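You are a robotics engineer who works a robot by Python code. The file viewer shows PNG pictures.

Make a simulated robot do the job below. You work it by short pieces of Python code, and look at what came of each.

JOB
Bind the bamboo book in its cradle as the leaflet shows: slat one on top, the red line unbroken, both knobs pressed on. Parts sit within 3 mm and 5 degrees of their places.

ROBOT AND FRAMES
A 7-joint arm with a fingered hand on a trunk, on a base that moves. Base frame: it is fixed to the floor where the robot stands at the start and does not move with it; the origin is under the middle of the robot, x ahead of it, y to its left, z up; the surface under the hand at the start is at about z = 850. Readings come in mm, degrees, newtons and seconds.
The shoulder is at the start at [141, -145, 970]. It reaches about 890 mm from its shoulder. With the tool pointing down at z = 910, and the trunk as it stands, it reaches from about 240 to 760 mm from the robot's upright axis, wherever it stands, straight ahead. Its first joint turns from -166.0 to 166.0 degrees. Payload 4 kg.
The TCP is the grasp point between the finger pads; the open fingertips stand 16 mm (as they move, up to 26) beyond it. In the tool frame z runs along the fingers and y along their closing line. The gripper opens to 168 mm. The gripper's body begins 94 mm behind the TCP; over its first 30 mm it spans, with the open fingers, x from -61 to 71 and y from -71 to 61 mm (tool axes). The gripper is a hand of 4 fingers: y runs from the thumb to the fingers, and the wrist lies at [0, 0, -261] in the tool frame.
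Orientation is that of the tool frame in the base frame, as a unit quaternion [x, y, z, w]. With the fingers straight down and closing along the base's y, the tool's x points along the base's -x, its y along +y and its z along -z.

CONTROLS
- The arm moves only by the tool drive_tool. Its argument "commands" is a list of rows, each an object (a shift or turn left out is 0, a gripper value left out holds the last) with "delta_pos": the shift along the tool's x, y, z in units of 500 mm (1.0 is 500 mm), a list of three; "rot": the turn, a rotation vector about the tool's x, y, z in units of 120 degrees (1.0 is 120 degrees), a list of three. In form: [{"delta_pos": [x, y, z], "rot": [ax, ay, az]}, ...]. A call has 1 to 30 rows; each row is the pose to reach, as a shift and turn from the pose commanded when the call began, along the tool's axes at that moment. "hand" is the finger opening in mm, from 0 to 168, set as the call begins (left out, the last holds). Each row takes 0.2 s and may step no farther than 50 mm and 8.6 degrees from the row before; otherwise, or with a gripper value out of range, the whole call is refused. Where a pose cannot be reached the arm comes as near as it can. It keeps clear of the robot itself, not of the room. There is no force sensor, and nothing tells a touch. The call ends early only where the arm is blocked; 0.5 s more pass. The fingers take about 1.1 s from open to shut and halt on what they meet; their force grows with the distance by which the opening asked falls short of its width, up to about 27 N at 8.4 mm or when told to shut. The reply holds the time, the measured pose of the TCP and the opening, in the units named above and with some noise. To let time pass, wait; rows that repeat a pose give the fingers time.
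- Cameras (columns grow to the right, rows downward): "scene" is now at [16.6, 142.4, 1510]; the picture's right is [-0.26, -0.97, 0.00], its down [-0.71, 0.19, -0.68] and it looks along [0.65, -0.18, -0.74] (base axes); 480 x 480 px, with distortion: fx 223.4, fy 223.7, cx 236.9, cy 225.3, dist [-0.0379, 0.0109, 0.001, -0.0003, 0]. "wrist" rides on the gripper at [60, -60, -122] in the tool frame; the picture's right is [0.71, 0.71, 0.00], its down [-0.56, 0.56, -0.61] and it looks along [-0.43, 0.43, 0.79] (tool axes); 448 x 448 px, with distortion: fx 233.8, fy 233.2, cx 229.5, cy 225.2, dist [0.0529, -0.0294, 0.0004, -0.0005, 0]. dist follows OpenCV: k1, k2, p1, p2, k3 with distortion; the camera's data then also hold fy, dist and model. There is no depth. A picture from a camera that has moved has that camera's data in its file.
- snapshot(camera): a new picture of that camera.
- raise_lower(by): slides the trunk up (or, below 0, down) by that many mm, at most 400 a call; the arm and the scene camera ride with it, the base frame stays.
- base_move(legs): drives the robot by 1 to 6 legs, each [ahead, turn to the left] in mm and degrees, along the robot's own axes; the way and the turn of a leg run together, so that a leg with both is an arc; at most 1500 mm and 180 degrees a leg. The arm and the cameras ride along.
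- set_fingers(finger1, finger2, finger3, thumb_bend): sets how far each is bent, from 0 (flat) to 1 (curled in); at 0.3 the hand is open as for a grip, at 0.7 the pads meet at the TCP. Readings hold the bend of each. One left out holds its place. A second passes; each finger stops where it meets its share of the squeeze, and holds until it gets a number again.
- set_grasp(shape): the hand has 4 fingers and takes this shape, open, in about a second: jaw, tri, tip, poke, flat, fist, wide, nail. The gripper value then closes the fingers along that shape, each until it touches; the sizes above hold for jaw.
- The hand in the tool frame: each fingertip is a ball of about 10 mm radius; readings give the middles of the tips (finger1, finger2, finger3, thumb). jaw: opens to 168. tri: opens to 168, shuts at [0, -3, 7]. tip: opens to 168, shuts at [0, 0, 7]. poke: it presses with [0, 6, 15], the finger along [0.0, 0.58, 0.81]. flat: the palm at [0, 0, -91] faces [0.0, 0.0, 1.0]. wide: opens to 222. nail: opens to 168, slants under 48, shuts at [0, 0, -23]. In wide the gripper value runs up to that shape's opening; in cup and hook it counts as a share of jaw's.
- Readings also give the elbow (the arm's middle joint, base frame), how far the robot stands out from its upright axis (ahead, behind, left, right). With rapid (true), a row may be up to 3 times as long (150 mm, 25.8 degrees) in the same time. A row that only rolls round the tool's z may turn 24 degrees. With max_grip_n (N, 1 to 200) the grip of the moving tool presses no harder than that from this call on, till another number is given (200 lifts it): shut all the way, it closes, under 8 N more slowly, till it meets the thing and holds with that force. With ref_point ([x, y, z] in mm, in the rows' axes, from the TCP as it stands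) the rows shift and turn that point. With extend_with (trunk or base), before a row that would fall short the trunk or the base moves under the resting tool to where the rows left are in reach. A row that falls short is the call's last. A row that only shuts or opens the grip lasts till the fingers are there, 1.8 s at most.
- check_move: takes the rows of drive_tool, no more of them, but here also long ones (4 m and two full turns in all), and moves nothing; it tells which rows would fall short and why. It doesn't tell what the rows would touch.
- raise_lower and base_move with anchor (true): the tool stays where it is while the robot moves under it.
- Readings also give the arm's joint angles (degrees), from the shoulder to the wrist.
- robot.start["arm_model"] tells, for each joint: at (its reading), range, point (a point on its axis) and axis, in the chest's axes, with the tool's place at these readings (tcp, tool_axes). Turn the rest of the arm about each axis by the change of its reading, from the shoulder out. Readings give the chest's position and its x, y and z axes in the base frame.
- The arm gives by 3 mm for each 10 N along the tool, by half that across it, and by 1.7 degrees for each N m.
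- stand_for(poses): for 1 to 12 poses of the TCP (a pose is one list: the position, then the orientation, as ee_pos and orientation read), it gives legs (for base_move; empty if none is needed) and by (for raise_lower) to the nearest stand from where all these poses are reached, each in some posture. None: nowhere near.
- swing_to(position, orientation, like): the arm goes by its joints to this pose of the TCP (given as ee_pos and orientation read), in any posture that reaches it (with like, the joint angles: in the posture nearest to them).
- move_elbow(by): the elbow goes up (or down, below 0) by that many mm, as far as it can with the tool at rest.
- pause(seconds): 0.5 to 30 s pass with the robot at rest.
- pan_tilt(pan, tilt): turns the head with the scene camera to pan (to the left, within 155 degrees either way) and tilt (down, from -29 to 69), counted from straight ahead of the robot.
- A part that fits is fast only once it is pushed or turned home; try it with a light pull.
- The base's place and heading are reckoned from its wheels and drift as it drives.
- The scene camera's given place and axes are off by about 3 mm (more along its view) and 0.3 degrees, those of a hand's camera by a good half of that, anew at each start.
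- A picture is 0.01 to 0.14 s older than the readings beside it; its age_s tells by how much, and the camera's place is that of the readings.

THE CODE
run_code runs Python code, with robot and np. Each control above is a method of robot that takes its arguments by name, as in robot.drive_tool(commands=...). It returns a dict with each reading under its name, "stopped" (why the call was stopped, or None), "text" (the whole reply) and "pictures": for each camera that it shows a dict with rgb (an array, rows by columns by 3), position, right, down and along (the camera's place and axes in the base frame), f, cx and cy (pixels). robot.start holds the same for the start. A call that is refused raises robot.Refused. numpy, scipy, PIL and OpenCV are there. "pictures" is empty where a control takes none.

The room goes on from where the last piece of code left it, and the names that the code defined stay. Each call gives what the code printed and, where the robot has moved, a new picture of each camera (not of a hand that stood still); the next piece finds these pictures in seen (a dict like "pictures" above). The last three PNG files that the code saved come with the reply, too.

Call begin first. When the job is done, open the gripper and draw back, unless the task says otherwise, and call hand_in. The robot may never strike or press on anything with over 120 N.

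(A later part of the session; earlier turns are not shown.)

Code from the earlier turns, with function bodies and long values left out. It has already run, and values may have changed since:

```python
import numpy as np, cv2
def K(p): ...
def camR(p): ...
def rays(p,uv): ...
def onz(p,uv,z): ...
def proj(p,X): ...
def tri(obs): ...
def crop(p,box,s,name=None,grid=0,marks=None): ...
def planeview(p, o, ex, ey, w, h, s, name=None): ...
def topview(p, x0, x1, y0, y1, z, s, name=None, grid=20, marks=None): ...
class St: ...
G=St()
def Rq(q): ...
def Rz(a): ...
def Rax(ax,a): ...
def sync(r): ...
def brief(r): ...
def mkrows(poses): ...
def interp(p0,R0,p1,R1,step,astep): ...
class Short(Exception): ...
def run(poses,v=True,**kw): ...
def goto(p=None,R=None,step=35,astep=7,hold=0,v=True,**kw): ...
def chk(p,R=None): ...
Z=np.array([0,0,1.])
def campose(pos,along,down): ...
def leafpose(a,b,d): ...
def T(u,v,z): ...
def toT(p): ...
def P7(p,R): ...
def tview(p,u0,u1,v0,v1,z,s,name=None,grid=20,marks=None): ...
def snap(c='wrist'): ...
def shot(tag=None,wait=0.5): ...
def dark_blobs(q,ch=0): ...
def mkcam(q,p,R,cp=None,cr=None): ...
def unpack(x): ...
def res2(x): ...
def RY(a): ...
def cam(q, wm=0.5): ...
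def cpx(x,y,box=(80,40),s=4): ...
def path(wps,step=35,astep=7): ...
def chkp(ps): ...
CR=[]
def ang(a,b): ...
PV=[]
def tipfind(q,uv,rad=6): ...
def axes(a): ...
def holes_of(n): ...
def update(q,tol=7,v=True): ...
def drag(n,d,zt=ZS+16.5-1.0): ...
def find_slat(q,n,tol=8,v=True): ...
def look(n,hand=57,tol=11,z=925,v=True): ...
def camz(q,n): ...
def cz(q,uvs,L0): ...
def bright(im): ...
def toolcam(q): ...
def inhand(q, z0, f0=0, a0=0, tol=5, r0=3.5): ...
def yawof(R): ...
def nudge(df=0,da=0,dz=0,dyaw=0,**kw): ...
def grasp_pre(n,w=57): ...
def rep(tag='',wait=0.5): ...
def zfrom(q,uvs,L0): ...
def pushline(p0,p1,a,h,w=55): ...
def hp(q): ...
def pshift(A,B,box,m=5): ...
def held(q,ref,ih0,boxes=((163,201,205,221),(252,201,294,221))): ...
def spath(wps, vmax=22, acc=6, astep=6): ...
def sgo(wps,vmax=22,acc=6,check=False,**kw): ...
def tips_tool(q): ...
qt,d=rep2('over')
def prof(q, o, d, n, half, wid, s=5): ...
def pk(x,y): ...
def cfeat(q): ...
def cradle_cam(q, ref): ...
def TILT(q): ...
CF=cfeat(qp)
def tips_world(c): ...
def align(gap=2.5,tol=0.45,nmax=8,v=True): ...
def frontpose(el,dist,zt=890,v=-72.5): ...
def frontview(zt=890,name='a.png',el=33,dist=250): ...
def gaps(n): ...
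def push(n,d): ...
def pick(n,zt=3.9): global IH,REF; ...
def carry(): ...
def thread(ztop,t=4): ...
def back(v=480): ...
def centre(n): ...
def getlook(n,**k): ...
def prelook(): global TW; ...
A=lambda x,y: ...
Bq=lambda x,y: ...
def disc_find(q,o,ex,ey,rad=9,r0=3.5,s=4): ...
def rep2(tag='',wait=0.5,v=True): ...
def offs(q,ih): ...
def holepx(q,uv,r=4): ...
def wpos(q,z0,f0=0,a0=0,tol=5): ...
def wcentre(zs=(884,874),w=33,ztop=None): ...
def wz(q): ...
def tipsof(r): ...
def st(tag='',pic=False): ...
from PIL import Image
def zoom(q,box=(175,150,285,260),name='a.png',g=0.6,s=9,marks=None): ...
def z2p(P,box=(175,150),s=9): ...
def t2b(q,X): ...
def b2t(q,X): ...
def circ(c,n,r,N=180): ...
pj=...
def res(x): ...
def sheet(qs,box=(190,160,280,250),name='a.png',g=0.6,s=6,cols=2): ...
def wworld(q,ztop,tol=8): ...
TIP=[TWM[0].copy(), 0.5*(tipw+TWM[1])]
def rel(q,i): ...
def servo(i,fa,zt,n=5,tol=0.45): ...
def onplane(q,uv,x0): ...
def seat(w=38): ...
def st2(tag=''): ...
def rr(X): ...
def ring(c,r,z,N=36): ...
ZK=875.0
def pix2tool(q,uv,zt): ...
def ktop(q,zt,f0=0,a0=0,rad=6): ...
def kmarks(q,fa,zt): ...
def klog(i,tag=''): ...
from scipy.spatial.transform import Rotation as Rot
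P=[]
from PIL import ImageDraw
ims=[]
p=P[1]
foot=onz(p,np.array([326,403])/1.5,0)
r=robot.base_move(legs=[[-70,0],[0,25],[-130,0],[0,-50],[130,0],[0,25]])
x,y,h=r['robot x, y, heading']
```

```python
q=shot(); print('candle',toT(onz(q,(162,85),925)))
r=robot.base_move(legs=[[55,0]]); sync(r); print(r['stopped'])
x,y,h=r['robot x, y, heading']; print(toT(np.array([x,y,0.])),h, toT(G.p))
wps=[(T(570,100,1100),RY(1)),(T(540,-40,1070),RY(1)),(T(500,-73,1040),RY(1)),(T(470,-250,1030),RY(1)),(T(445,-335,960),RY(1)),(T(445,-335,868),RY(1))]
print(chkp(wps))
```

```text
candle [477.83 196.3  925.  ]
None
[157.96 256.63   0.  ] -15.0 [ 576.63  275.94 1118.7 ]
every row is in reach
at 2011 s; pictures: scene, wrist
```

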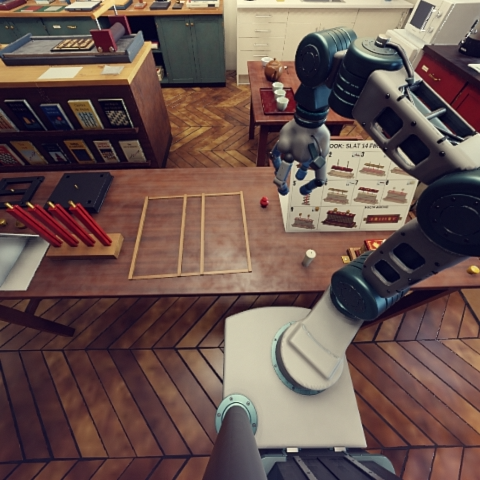

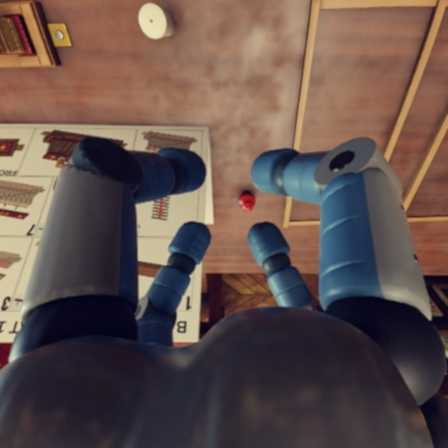

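```python
r=sgo([(T(570,100,1100),RY(1)),(T(540,-40,1070),RY(1)),(T(498,-73,1040),RY(1))],vmax=22,acc=5)
print(r['stopped'],r['joint angles'],r['chest position'])
q=shot(); c=cradle_cam(q,CF); print(c['fres'],toT(c['p']),toT(q['ee']), Rot.from_matrix(c['R']@q['Rm'].T).as_rotvec(degrees=True))
DRIFT=q['ee']-c['p']
zoom(q,(100,70,360,230),s=4,g=0.8,marks=[(*np.ravel(proj(c,TIP[0])),'lime')]+[(*p,'lime') for p in pj(c,ring(TIP[1],4.8,979.3,12))],name='b.png')
r=sgo([(T(465,-230,1040),RY(1)),(T(445,-330,1000),RY(1)),(T(445,-333,950),RY(1))],vmax=20,acc=5)
print(r['stopped'],r['joint angles'],r['chest position'])
q=shot(); zt=q['ee'][2]-ZK; fa,s=ktop(q,zt,rad=12); print(fa,s)
zoom(q,(178,110,278,210),s=9,marks=kmarks(q,fa,zt),g=0.8)
```

```text
None [86.3, -55.2, -2.4, 103.0, -0.3, 79.4, -76.9] [220.7, 202.3, 1053.6]
0.30797341173011716 [ 497.54  -76.61 1039.03] [ 498.24  -75.21 1039.1 ] [0.   0.   0.08]
None [89.9, -28.3, 38.3, 64.3, -0.2, 77.4, -107.6] [220.0, 203.3, 1052.7]
[0.8 0.2] 73.49235
at 2021 s; pictures: scene, wrist, b.png, a.png
```

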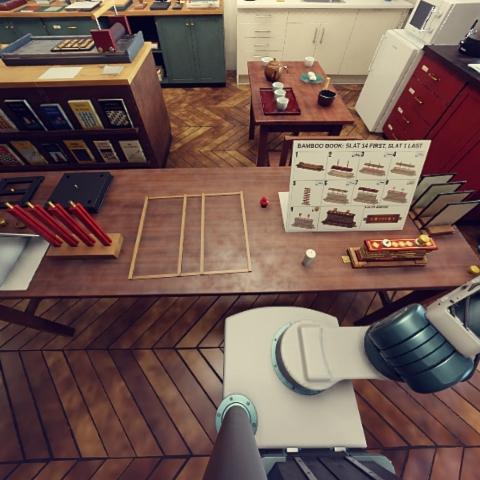

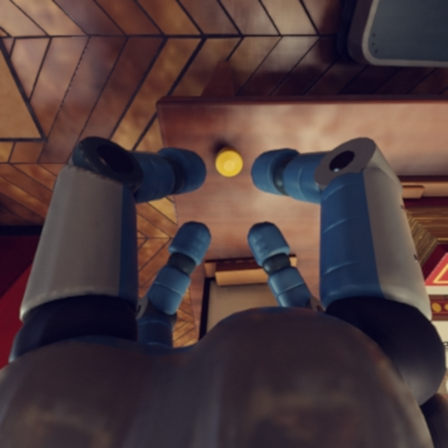

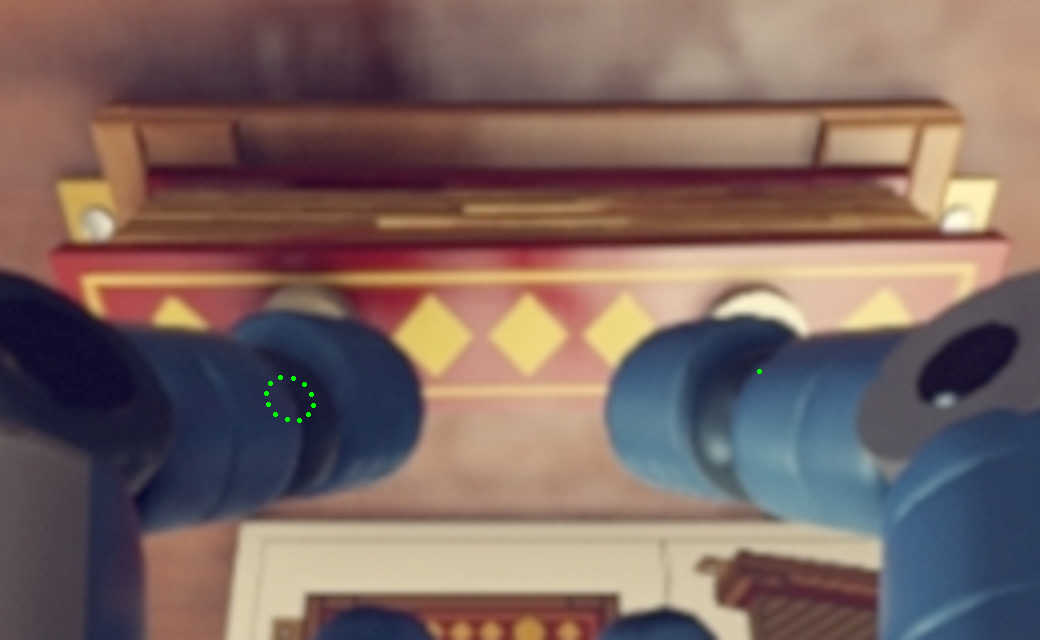

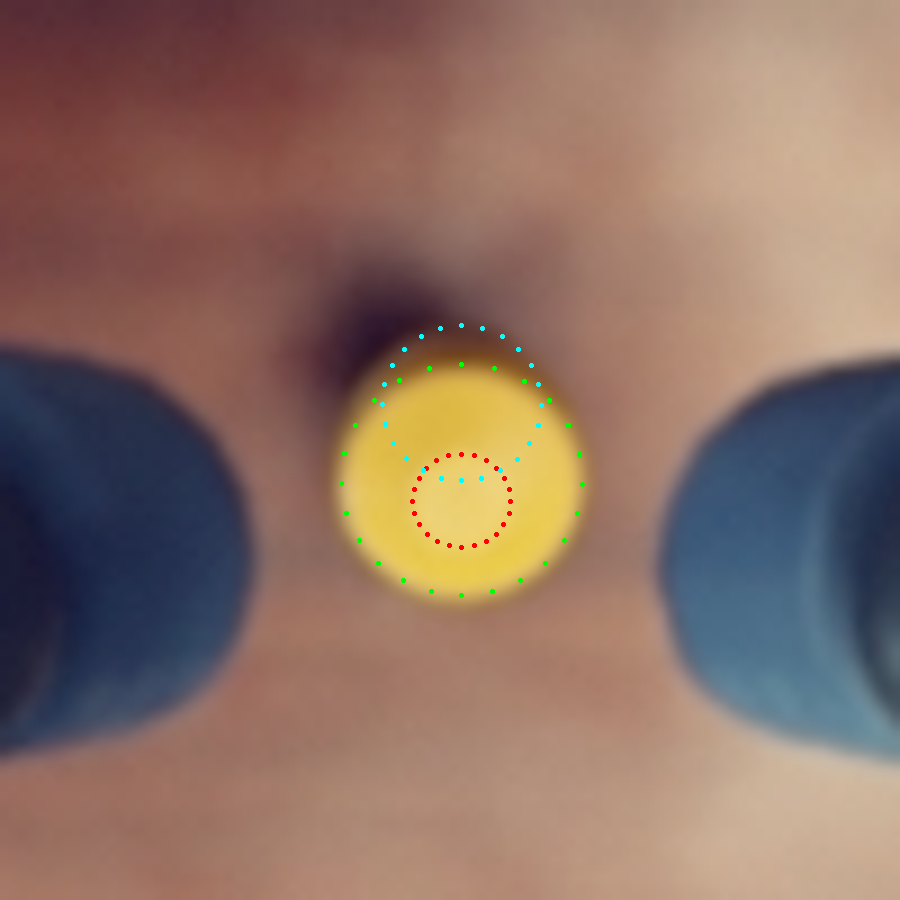

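```python
nudge(df=fa[0]-0.5,da=fa[1],dz=-55,step=18,hold=1)
q=shot(); zt=q['ee'][2]-ZK; fa,s=ktop(q,zt); print(np.round(fa,1),q['ee'][2])
nudge(df=fa[0]-0.7,da=fa[1]+0.5,dz=871.3-G.p[2],step=12,hold=1)
for k in range(3):
    q=shot(); zt=q['ee'][2]-ZK; fa,s=ktop(q,zt); print(np.round(fa,1),q['ee'][2])
    if np.abs(fa-[0.7,-0.5]).max()<0.8: break
    nudge(df=fa[0]-0.7,da=fa[1]+0.5,hold=1)
qs=[q]
for h in (29,22,0):
    goto(hand=h,hold=6,v=False,max_grip_n=8); q=shot(); print(h,q['ee'][2],q['w'],q['tips'].tolist())
qs.append(q); print(ktop(q,-3,1,-0.5,rad=3))
nudge(dz=6); qs.append(shot()); nudge(dz=20); q=shot(); print(ktop(q,-3,1,-0.5,rad=3),q['w']); qs.append(q)
sheet(qs,(189,170,269,250),s=6)
```

```text
[1.  0.4] 894.3
[ 1.2 -1. ] 870.8
29 870.8 30.2 [[23.1, 0.3, 6.1], [-0.4, 24.2, 7.4], [-24.3, -0.3, 6.1], [-0.1, -24.3, 6.5]]
22 870.8 25.4 [[17.8, 0.2, 5.5], [0.1, 19.4, 5.0], [-20.4, -0.2, 4.8], [0.1, -20.1, 5.3]]
0 870.8 25.4 [[17.8, 0.2, 5.5], [0.1, 19.4, 5.0], [-20.4, -0.2, 4.8], [0.1, -20.1, 5.3]]
(array([ 2.4, -0.9]), np.float32(95.6232))
(array([ 2.6, -0.7]), np.float32(88.51603)) 26.0
at 2034 s; pictures: scene, wrist, a.png
```

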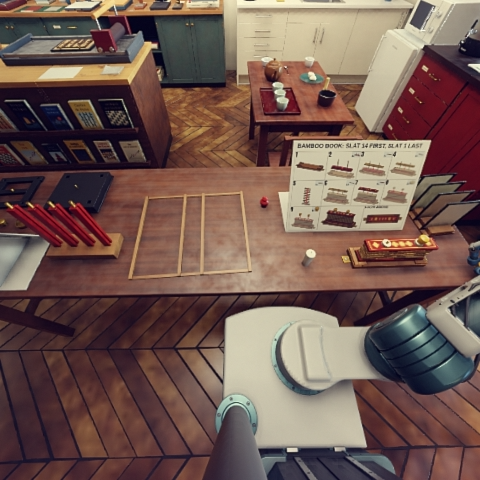

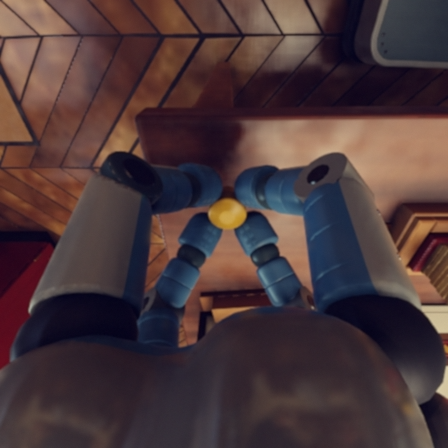

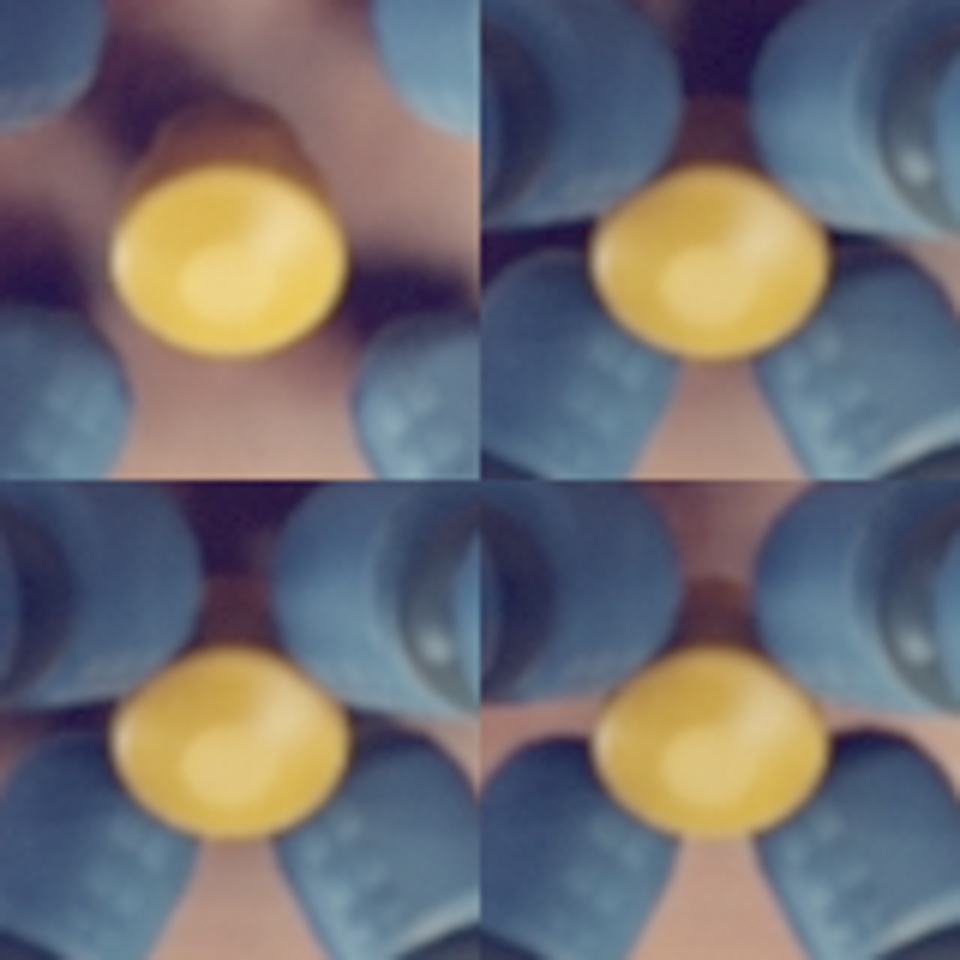

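```python
wps=[(T(448,-330,980),RY(1)),(T(465,-240,1045),RY(1)),(T(495,-70,1045),RY(1)),(T(496,-23,1035),RY(1))]
r=sgo(wps,vmax=18,acc=4); print(r['stopped'],r['joint angles'],r['chest position'])
r=goto(T(496,-22.5,1019),RY(1),v=False,hold=1)
q=shot(); fa,s=ktop(q,-4.2,1,-0.5,rad=3); print(fa,q['w'])
d,c=rel(q,0); print(d,c['fres'],toT(c['p']),toT(q['ee']))
m=[(*np.ravel(proj(c,TIP[0])),'lime')]+kmarks(q,fa,-4.2)
zoom(q,(190,155,270,235),s=12,g=0.7,marks=m)
```

```text
None [82.8, -59.4, -9.6, 111.3, 0.0, 78.3, -69.6] [220.0, 203.3, 1052.9]
[ 1.8 -0.9] 25.7
[-0.4   0.93 52.37] 0.6053413959896261 [ 495.23  -24.56 1017.72] [ 496.08  -23.09 1018.  ]
at 2041 s; pictures: scene, wrist, a.png
```

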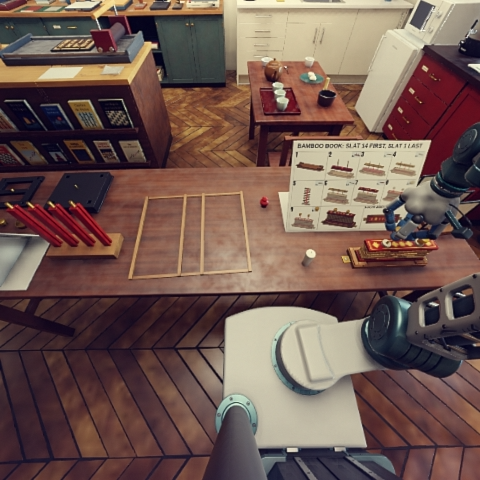

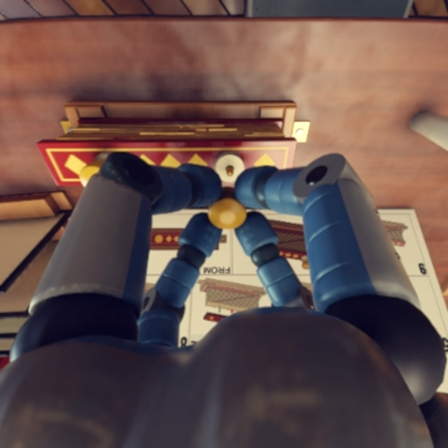

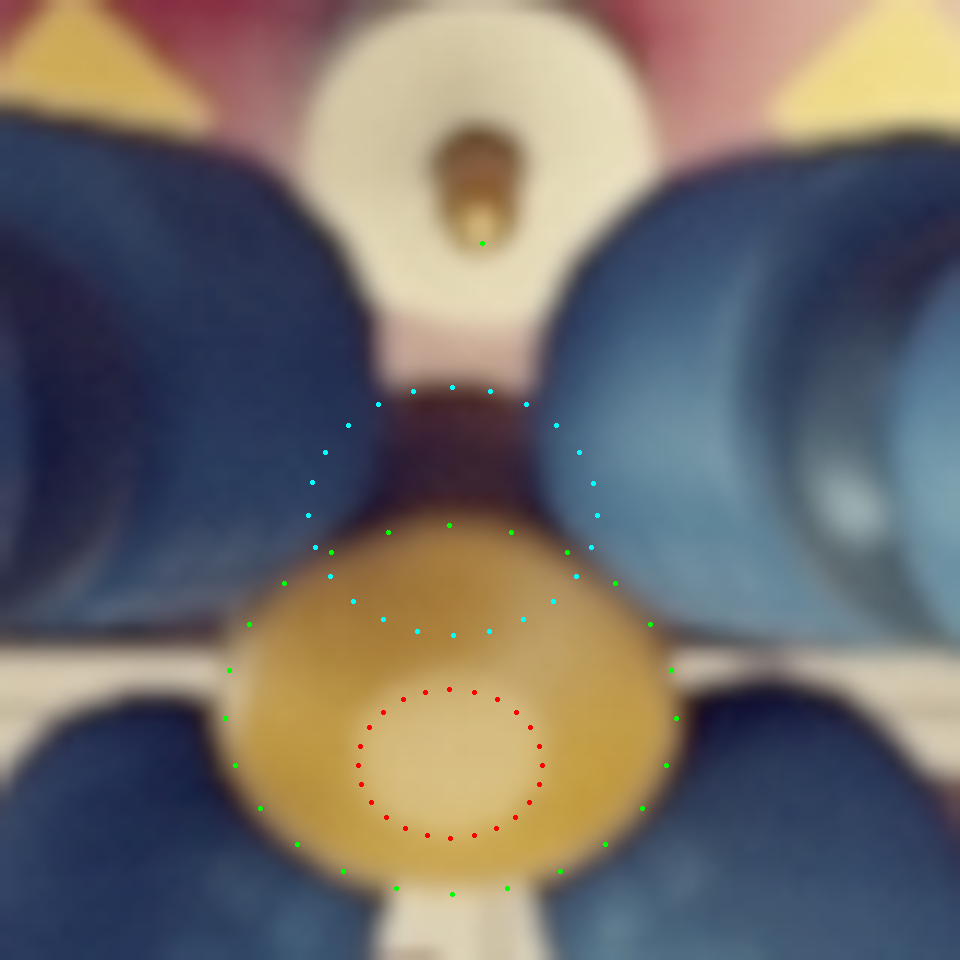

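```python
print(toT(onz(c,(229.5,173.25),965.35)),toT(TIP[0]))
def klog(i,tag='',z0=-4.2):
    q=shot(); d,c=rel(q,i); fa,s=ktop(q,z0,1.5,-0.5,rad=3)
    print(tag,'cmd %.1f ee %.1f'%(G.p[2],q['ee'][2]),'tip',np.round(d,2),'fres %.2f'%c['fres'],'knob',np.round(fa,1),'w',q['w'])
    return q,d
aim=np.array([1.6,-0.7])
q,c,d=servo(0,aim,25.0,tol=0.55,n=4)
qs=[]
q,d=klog(0)
for k in range(6):
    e=np.clip(d[:2]-aim,-0.6,0.6)*(0.7 if d[2]>18 else 0)
    nudge(df=e[0],da=e[1],dz=-2.2); q,d=klog(0); qs.append(q)
    if q['ee'][2]-G.p[2]>2.8: break
sheet(qs,(198,165,258,235),s=6,cols=3)
```

```text
[493.51 -23.84 965.35] [494.81 -23.64 965.35]
tip in tool f,a,z [-0.41  0.89 52.41] fres 0.64 ee z 1017.9
tip in tool f,a,z [ 0.97  0.99 25.37] fres 0.59 ee z 991.2
tip in tool f,a,z [ 0.8  -0.88 23.99] fres 0.57 ee z 990.3
tip in tool f,a,z [ 2.17 -0.81 25.31] fres 0.59 ee z 992.0
 cmd 991.9 ee 991.0 tip [ 1.14 -0.76 25.21] fres 0.59 knob [ 1.7 -1.1] w 25.5
 cmd 989.7 ee 988.4 tip [ 1.24 -0.72 23.11] fres 0.57 knob [ 1.7 -1.1] w 25.5
 cmd 987.5 ee 986.4 tip [ 2.41 -0.69 20.92] fres 0.54 knob [ 1.7 -1.1] w 25.5
 cmd 985.3 ee 984.7 tip [ 2.38 -0.54 18.85] fres 0.57 knob [ 1.7 -1.1] w 25.5
 cmd 983.1 ee 981.7 tip [ 2.21 -0.62 16.98] fres 0.57 knob [ 1.7 -1.1] w 25.8
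 cmd 980.9 ee 980.2 tip [ 2.05 -0.47 14.76] fres 0.55 knob [ 1.9 -0.9] w 26.0
 cmd 978.7 ee 978.5 tip [ 1.07 -0.6  12.6 ] fres 0.61 knob [ 1.7 -1.1] w 26.0
at 2054 s; pictures: scene, wrist, a.png
```

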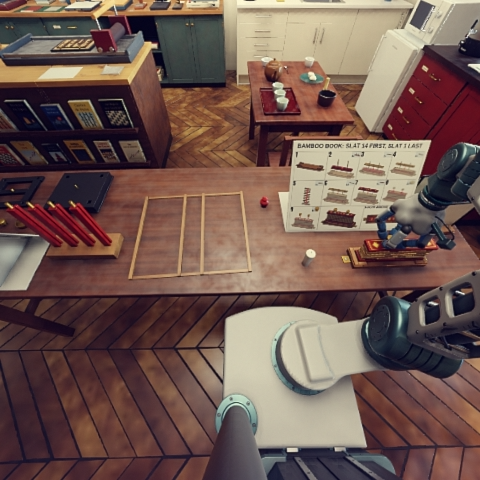

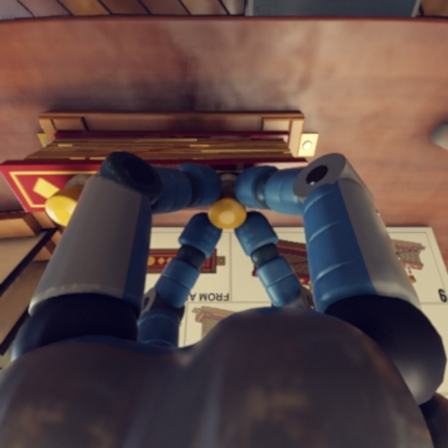

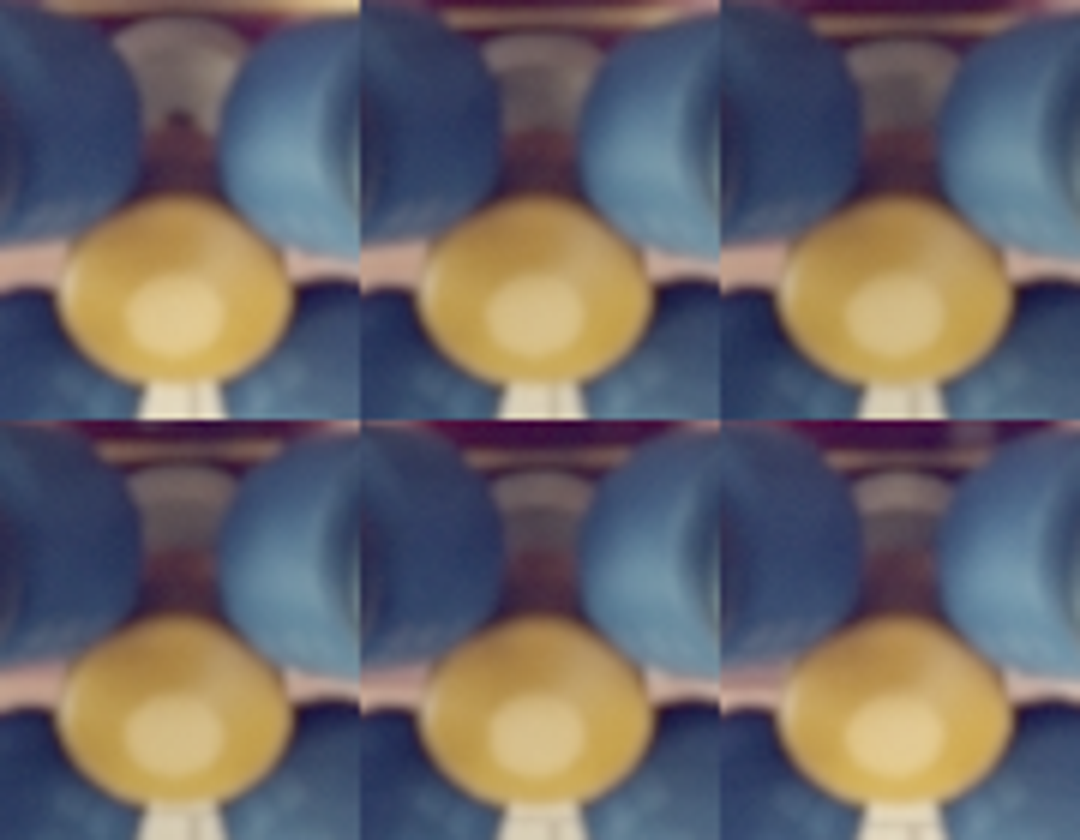

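```python
qs=[]
for k in range(7):
    nudge(dz=-2.0); q,d=klog(0)
    if q['ee'][2]-G.p[2]>5.0: break
qs.append(q)
for z in (974.0,976.0,977.5,979.0,980.3):
    nudge(dz=z-G.p[2],hold=1); q,d=klog(0); qs.append(q)
sheet([qs[2],qs[-1]],(168,100,328,235),s=4,cols=2)
```

```text
cmd 976.7 ee 977.0 tip [ 1.21 -1.36 10.71] fres 0.60 knob [ 1.7 -1.1] w 26.0
 cmd 974.7 ee 976.5 tip [ 1.44 -0.61 10.46] fres 0.59 knob [ 2.1 -1.3] w 25.6
 cmd 972.7 ee 975.4 tip [ 1.42 -0.75 10.18] fres 0.54 knob [ 2.3 -1.3] w 25.7
 cmd 970.7 ee 975.4 tip [ 1.33 -0.62  9.27] fres 0.47 knob [ 2.9 -1.3] w 26.4
 cmd 968.7 ee 972.6 tip [ 1.25 -0.93  7.29] fres 0.53 knob [ 3.9 -1.3] w 26.7
 cmd 966.7 ee 964.9 tip [ 1.22 -1.07  0.64] fres 0.51 knob [ 5.5 -1.1] w 25.5
 cmd 964.7 ee 964.9 tip [ 0.91 -0.9  -0.14] fres 0.49 knob [ 5.5 -0.7] w 25.3
 cmd 974.0 ee 973.0 tip [ 1.1  -1.26  7.04] fres 0.64 knob [ 5.5 -1.3] w 25.4
 cmd 976.0 ee 974.6 tip [ 0.94 -1.24  8.92] fres 0.72 knob [ 5.5 -1.7] w 25.4
 cmd 977.5 ee 975.3 tip [ 1.03 -1.02  9.76] fres 0.70 knob [ 5.5 -1.3] w 25.3
 cmd 979.0 ee 976.2 tip [ 0.71 -0.8  10.8 ] fres 0.73 knob [ 5.5 -1.1] w 25.7
 cmd 980.3 ee 978.1 tip [ 0.8  -1.44 12.17] fres 0.64 knob [ 5.5 -1.3] w 25.2
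at 2070 s; pictures: scene, wrist, a.png
```

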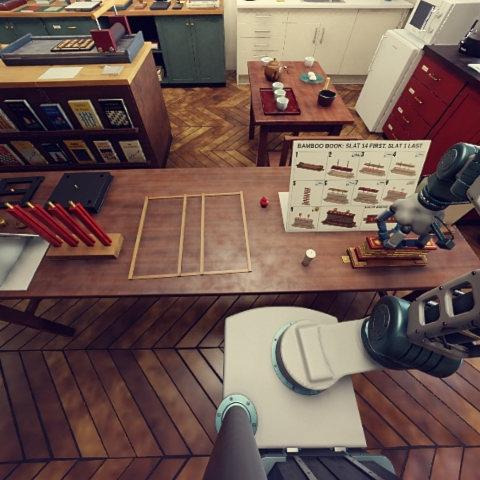

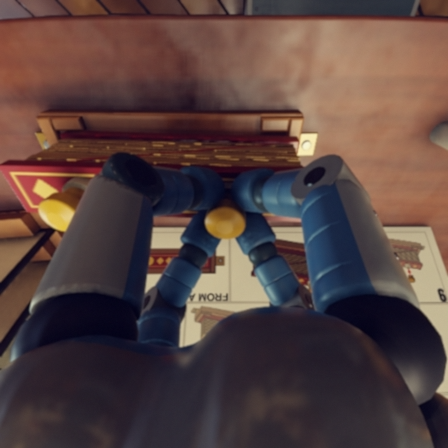

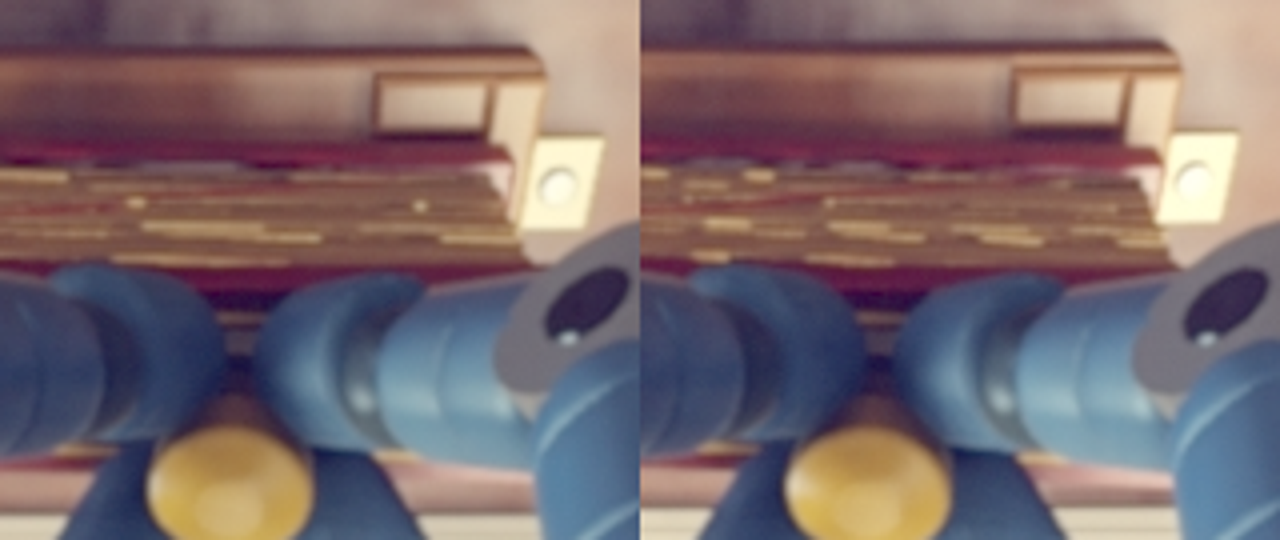

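```python
qs=[]
for z in (977.5,974.5,971.5,968.5,966.0):
    q=shot(); d,c=rel(q,0)
    e=np.clip(d[:2]-[1.1,-1.0],-0.5,0.5)*0.6
    nudge(df=e[0],da=e[1],dz=z-G.p[2],hold=1); q,d=klog(0,z0=-14); qs.append(q)
    if q['ee'][2]-G.p[2]>2.5: print('resists'); break
sheet([qs[0],qs[-1]],(20,95,340,245),s=4,cols=1)
```

```text
cmd 977.5 ee 975.5 tip [ 1.24 -1.22  9.4 ] fres 0.67 knob [ 1.9 -1.7] w 25.0
 cmd 974.5 ee 973.1 tip [ 1.16 -1.09  7.14] fres 0.62 knob [ 1.7 -1.5] w 24.3
 cmd 971.5 ee 970.7 tip [ 1.1  -1.11  4.61] fres 0.59 knob [ 2.3 -1.3] w 24.7
 cmd 968.5 ee 970.3 tip [ 1.36 -0.78  4.22] fres 0.62 knob [ 2.7 -1.3] w 25.2
 cmd 966.0 ee 968.6 tip [ 1.18 -0.83  3.23] fres 0.57 knob [ 3.5 -1.3] w 25.4
resists
at 2080 s; pictures: scene, wrist, a.png
```

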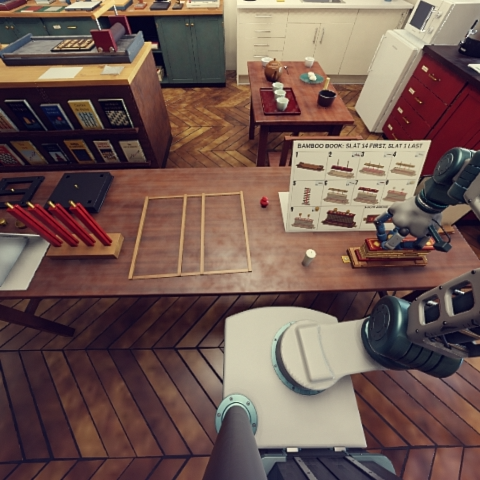

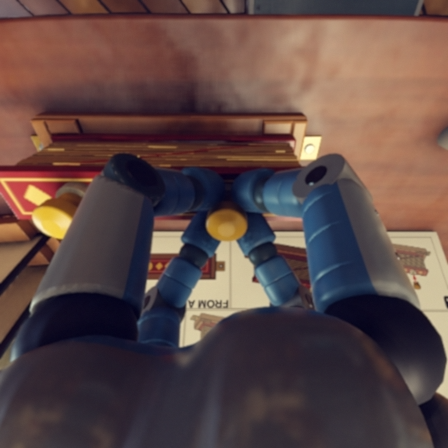

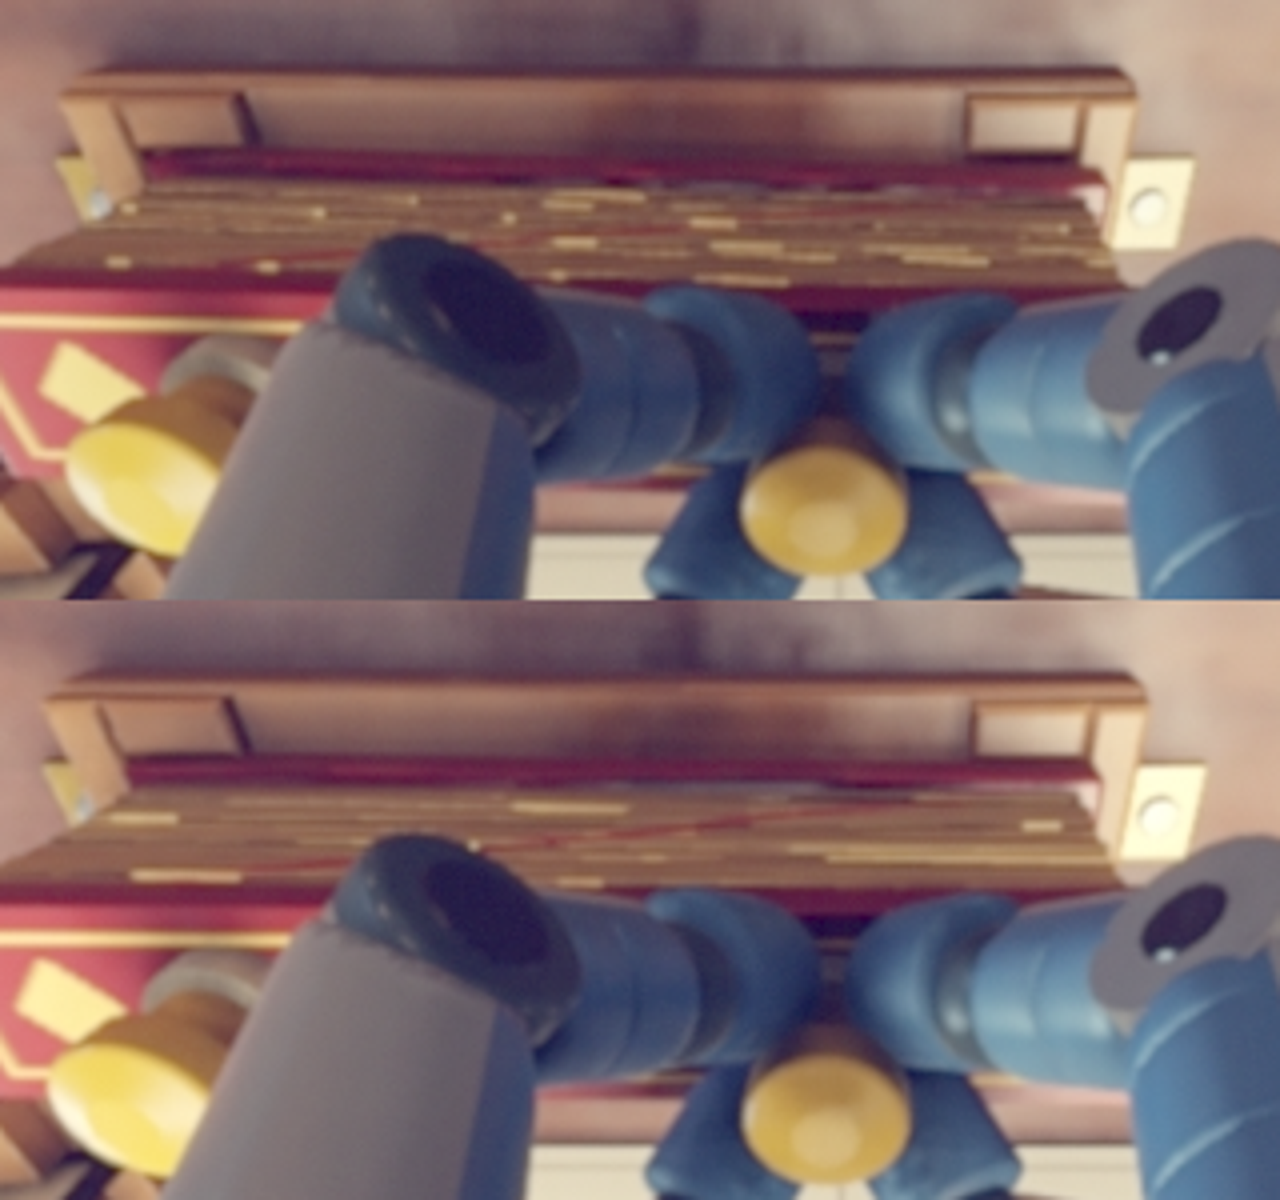

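```python
nudge(dz=2.0,hold=1); q,d=klog(0,z0=-14); d,c=rel(q,0)
mk=[]
for i in (0,1):
    mk+=[(*p,'lime') for p in pj(c,ring(TIP[i],4.8,979.3,12))]
    mk+=[(*p,'red') for p in pj(c,ring(TIP[i],12,975.1,24))]
    mk+=[(*p,'cyan') for p in pj(c,ring(TIP[i],12,954.3,24))]
zoom(q,(0,105,330,255),s=4,g=0.7,marks=mk,name='a.png')
zoom(q,(195,190,260,255),s=12,g=0.7,marks=mk,name='b.png')
print(q['tips'])
```

```text
cmd 968.0 ee 969.1 tip [ 1.15 -0.84  3.57] fres 0.61 knob [ 3.1 -1.3] w 25.1
[[ 16.1  -0.2   4.4]
 [  0.1  15.8   3.8]
 [-16.8   0.3   3.9]
 [ -0.3 -16.8   3.6]]
at 2081 s; pictures: scene, wrist, a.png, b.png
```

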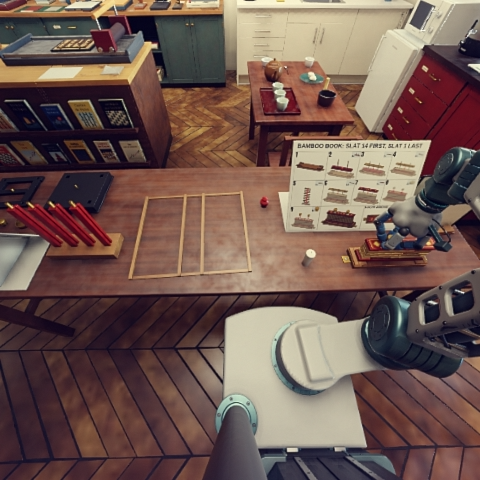

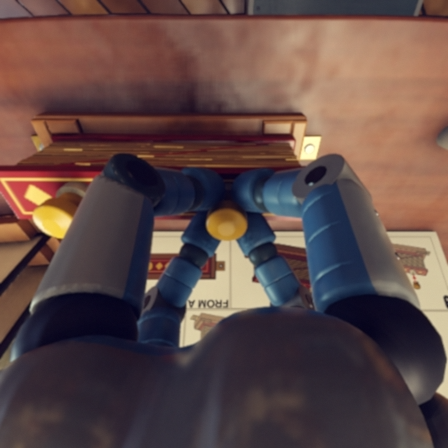

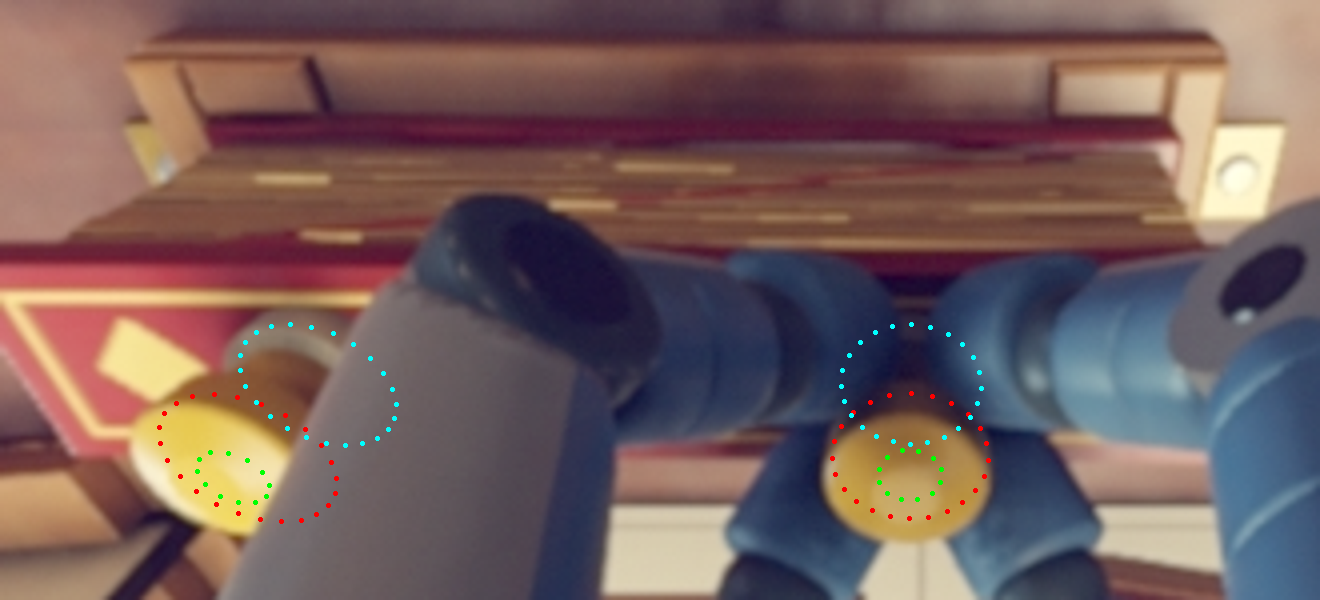

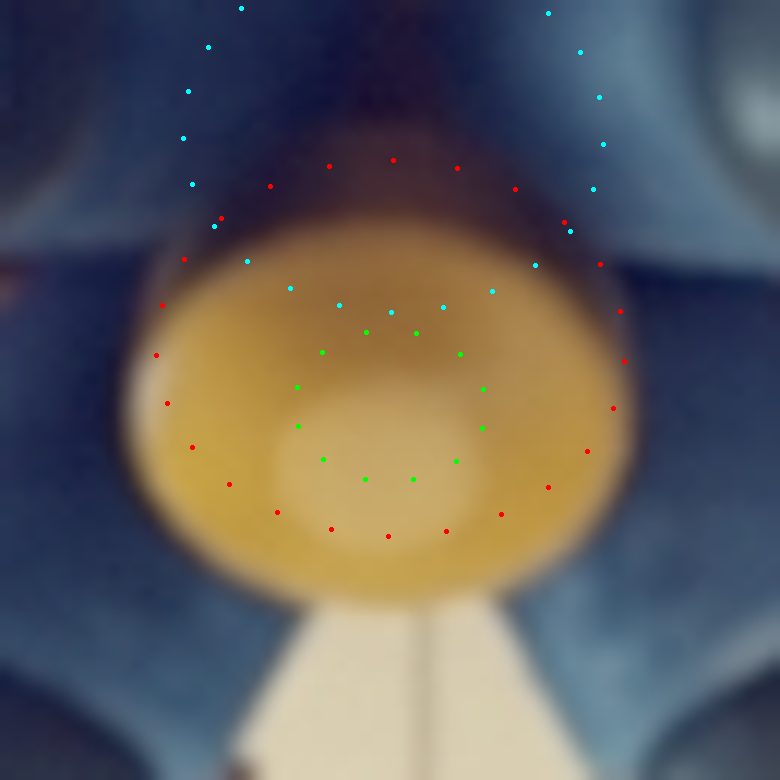

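```python
def walk(name,o,dep=0):
    if isinstance(o,dict) and 'rgb' in o:
        if 'ee' in o: print(name,np.round(toT(o['ee']),1),o.get('w'))
    elif isinstance(o,(list,tuple)) and dep<1 and len(o)<40:
        for i,x in enumerate(o): walk('%s[%d]'%(name,i),x,dep+1)
for n,o in list(globals().items()): walk(n,o)
print(type(CF), CF.keys() if isinstance(CF,dict) else len(CF))
if isinstance(CF,dict):
    for k,v in CF.items(): print(k, np.shape(v) if not isinstance(v,dict) else 'dict')
else:
    for x in CF: print(type(x), [ (k,np.shape(v)) for k,v in x.items()] if isinstance(x,dict) else [np.shape(y) for y in x])
```

```text
c [493.7 -20.5 969.1] 25.1
CAL[0] [ 559.9  600.9 1058.5] 221.8
CAL[1] [558.  517.  980.7] 221.8
CAL[2] [559.6 519.4 980.3] 221.8
CAL[3] [599.6 519.6 979.2] 221.8
CAL[4] [600.5 559.1 978.1] 221.8
CAL[5] [699.  540.  980.5] 221.8
CAL[6] [701.1 539.7 980.9] 221.8
CAL[7] [699.9 539.9 959.6] 221.8
CAL[8] [679.4 560.1 979.8] 221.8
CAL[9] [640.7 559.5 979.4] 221.8
CAL[10] [560.3 559.4 979.3] 221.8
CAL[11] [520.4 560.1 959.6] 221.8
CAL[12] [498.4 560.8 959.7] 221.8
q [493.7 -20.5 969.1] 25.1
CC[0] [ 559.9  600.9 1058.5] 221.8
CC[1] [558.  517.  980.7] 221.8
CC[2] [559.6 519.4 980.3] 221.8
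CC[3] [599.6 519.6 979.2] 221.8
CC[4] [600.5 559.1 978.1] 221.8
CC[5] [699.  540.  980.5] 221.8
CC[6] [701.1 539.7 980.9] 221.8
CC[7] [699.9 539.9 959.6] 221.8
CC[8] [679.4 560.1 979.8] 221.8
CC[9] [640.7 559.5 979.4] 221.8
CC[10] [560.3 559.4 979.3] 221.8
CC[11] [520.4 560.1 959.6] 221.8
CC[12] [498.4 560.8 959.7] 221.8
BD[0] [ 801.3  398.4 1019.1] 167.1
BD[1] [840.1 390.3 990.4] 167.1
BD[2] [849.6 400.1 988.1] 167.1
BD[3] [ 855.7  339.8 1008.8] 124.9
BD[4] [856.6 341.1 884. ] 85.3
BD[5] [857.1 350.1 988.2] 139.4
BD[6] [835.9 296.8 889.8] 84.7
CR[0] [463.4 -64.7 978.5] 167.6
CR[1] [466.  -62.3 948.8] 167.6
CR[2] [466.  -62.1 949.6] 167.6
q0 [533.2 130.  921.3] 37.1
q1 [469.6 300.9 914.3] 109.9
q2 [ 559.7  119.2 1059.8] 167.9
q3 [497.5 -40.2 904. ] 56.5
q5 [495.  -39.8 887. ] 56.0
q6 [495.1 -39.8 886.6] 56.2
q7 [493.9 -38.4 884.8] 66.8
PV[0] [ 497.5  -73.3 1007.5] 168.0
PV[1] [ 497.2  -74.  1009.1] 168.0
PV[2] [ 471.7  -74.4 1008.4] 168.0
PV[3] [ 497.3  -72.9 1008.7] 168.0
qs[0] [494.5 -20.4 975.5] 25.0
qs[1] [493.4 -20.7 973.1] 24.3
qs[2] [493.  -19.8 970.7] 24.7
qs[3] [494.2 -19.  970.3] 25.2
qs[4] [493.7 -20.5 968.6] 25.4
qa [529.3 296.5 950.5] 71.2
qb [486.3 297.5 925.8] 71.2
qc [486.8 297.  900.5] 71.4
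REF [702.5 680.5 877.6] 56.8
qp [539.2 -72.1 984.2] 48.3
qt [493.6 -71.2 982.7] 49.5
cp_ [539.2 -72.1 984.2] 48.3
q9 [650.  459.8 925.1] 57.2
W1[0] [534.5 134.5 985.4] 139.8
W1[1] [534.8 135.6 985.5] 139.8
W1[2] [519.2 109.8 986.5] 139.8
tc [ 498.5 -123.7  991.5] 27.3
<class 'numpy.ndarray'> 2
<class 'numpy.ndarray'> [(), (), ()]
<class 'numpy.ndarray'> [(), (), ()]
at 2081 s; pictures: none, as the robot has not moved
```

```python
print([toT(x) for x in CF])
zoom(CR[1],(60,120,400,280),s=4,g=0.7,name='a.png')
zoom(PV[0],(90,85,370,200),s=5,g=0.7,name='b.png')
zoom(q,(20,105,330,175),s=5,g=0.6,name='c.png')
```

```text
[array([-41.13,  71.42, 106.57]), array([   0.2 ,  -81.77, -106.04])]
at 2081 s; pictures: a.png, b.png, c.png
```

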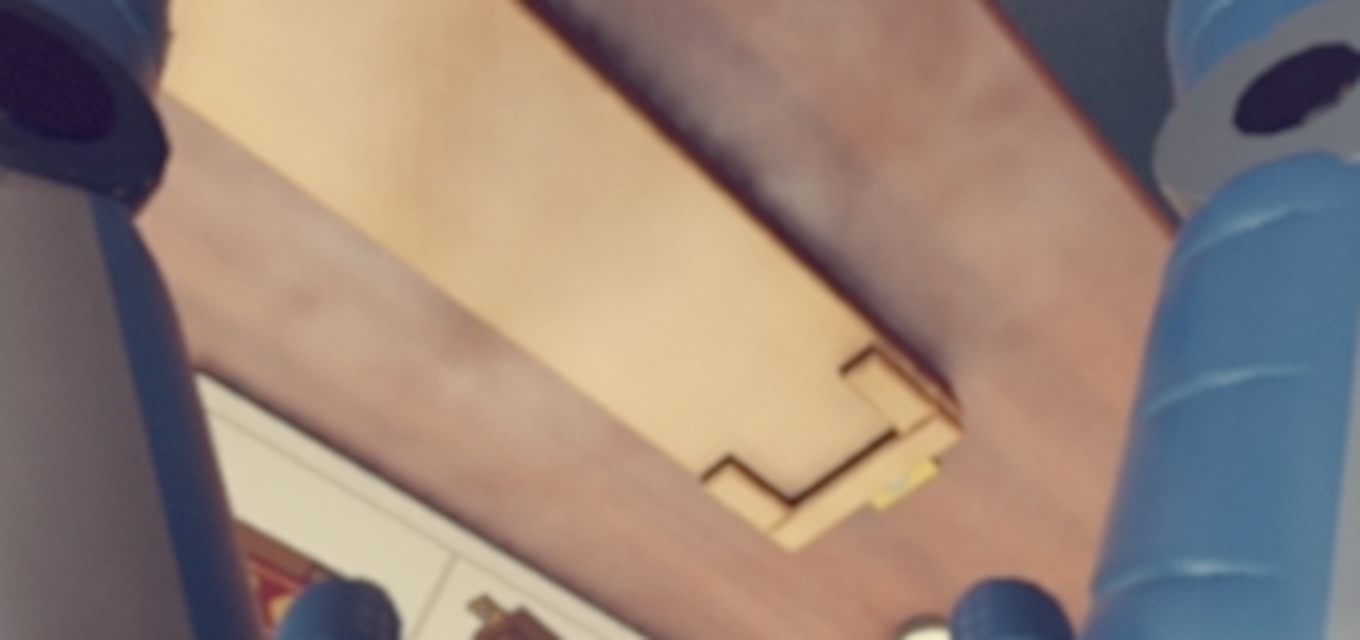

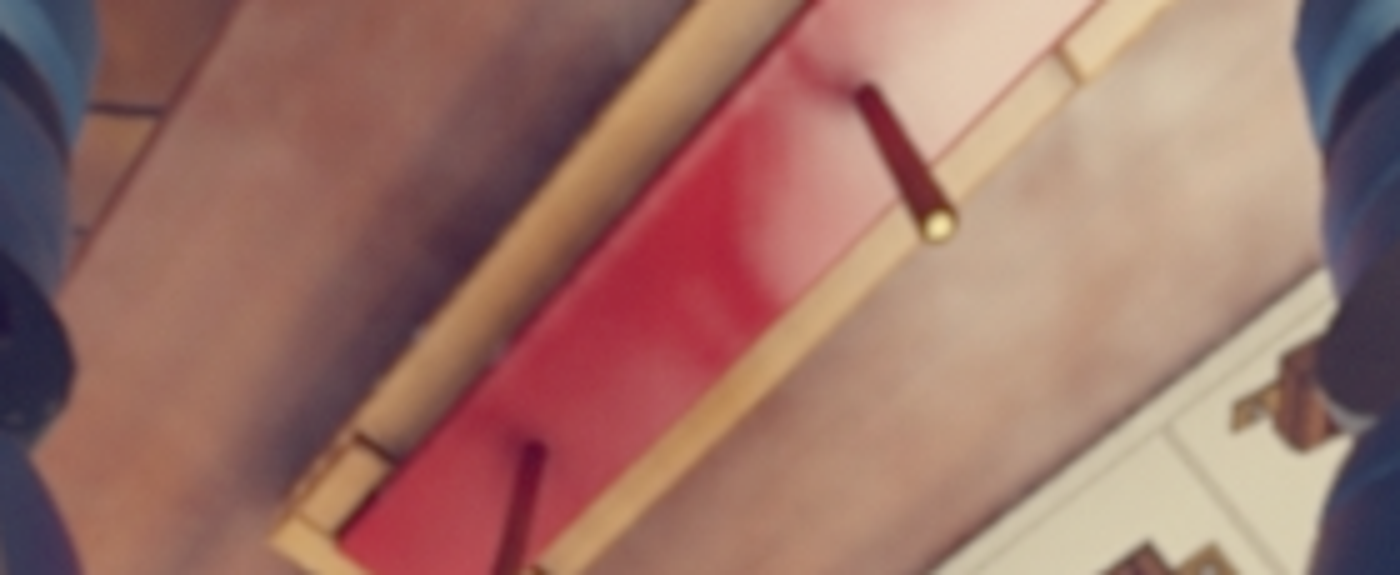

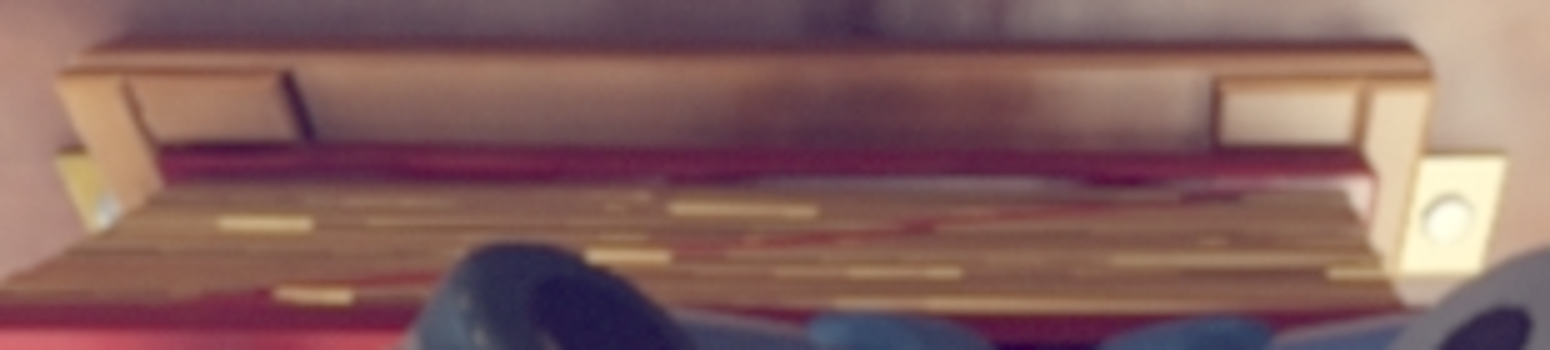

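```python
import cv2
def rect(cq,z,u0,u1,v0,v1,s=5):
    us=np.arange(u0,u1,1/s); vs=np.arange(v1,v0,-1/s)
    UU,VV=np.meshgrid(us[::-1],vs,indexing='ij')
    O=T(0,0,z); eu=T(1,0,z)-O; ev=T(0,1,z)-O
    X=O+UU.reshape(-1,1)*eu+VV.reshape(-1,1)*ev
    P_=np.array(proj(cq,X)).reshape(UU.shape+(2,)).astype(np.float32)
    im=cv2.remap(cq['rgb'],P_[...,0],P_[...,1],cv2.INTER_CUBIC)
    return (255*(im/255.)**0.6).astype(np.uint8)
def front(cq,u,z0,z1,v0,v1,s=5):
    zs=np.arange(z1,z0,-1/s); vs=np.arange(v1,v0,-1/s)
    ZZ,VV=np.meshgrid(zs,vs,indexing='ij')
    O=T(0,0,0); eu=T(1,0,0)-O; ev=T(0,1,0)-O
    UU=u-(VV+73.3)*np.tan(np.radians(1.0))
    X=O+UU.reshape(-1,1)*eu+VV.reshape(-1,1)*ev+ZZ.reshape(-1,1)*Z
    P_=np.array(proj(cq,X)).reshape(ZZ.shape+(2,)).astype(np.float32)
    im=cv2.remap(cq['rgb'],P_[...,0],P_[...,1],cv2.INTER_CUBIC)
    return (255*(im/255.)**0.6).astype(np.uint8)
ct=cradle_cam(qt,CF); print(ct['fres'],toT(ct['p']))
A=rect(ct,868,450,510,-205,55); B=rect(c,868,450,510,-205,55)
im=np.vstack([A,B]).copy()
for k in range(2):
    for u in (460,470,480,490): im[k*A.shape[0]+int((510-u)*5),::6]=(0,255,0)
Image.fromarray(im).save('a.png')
```

```text
0.03902766048099693 [493.29 -71.62 982.42]
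at 2081 s; pictures: a.png
```

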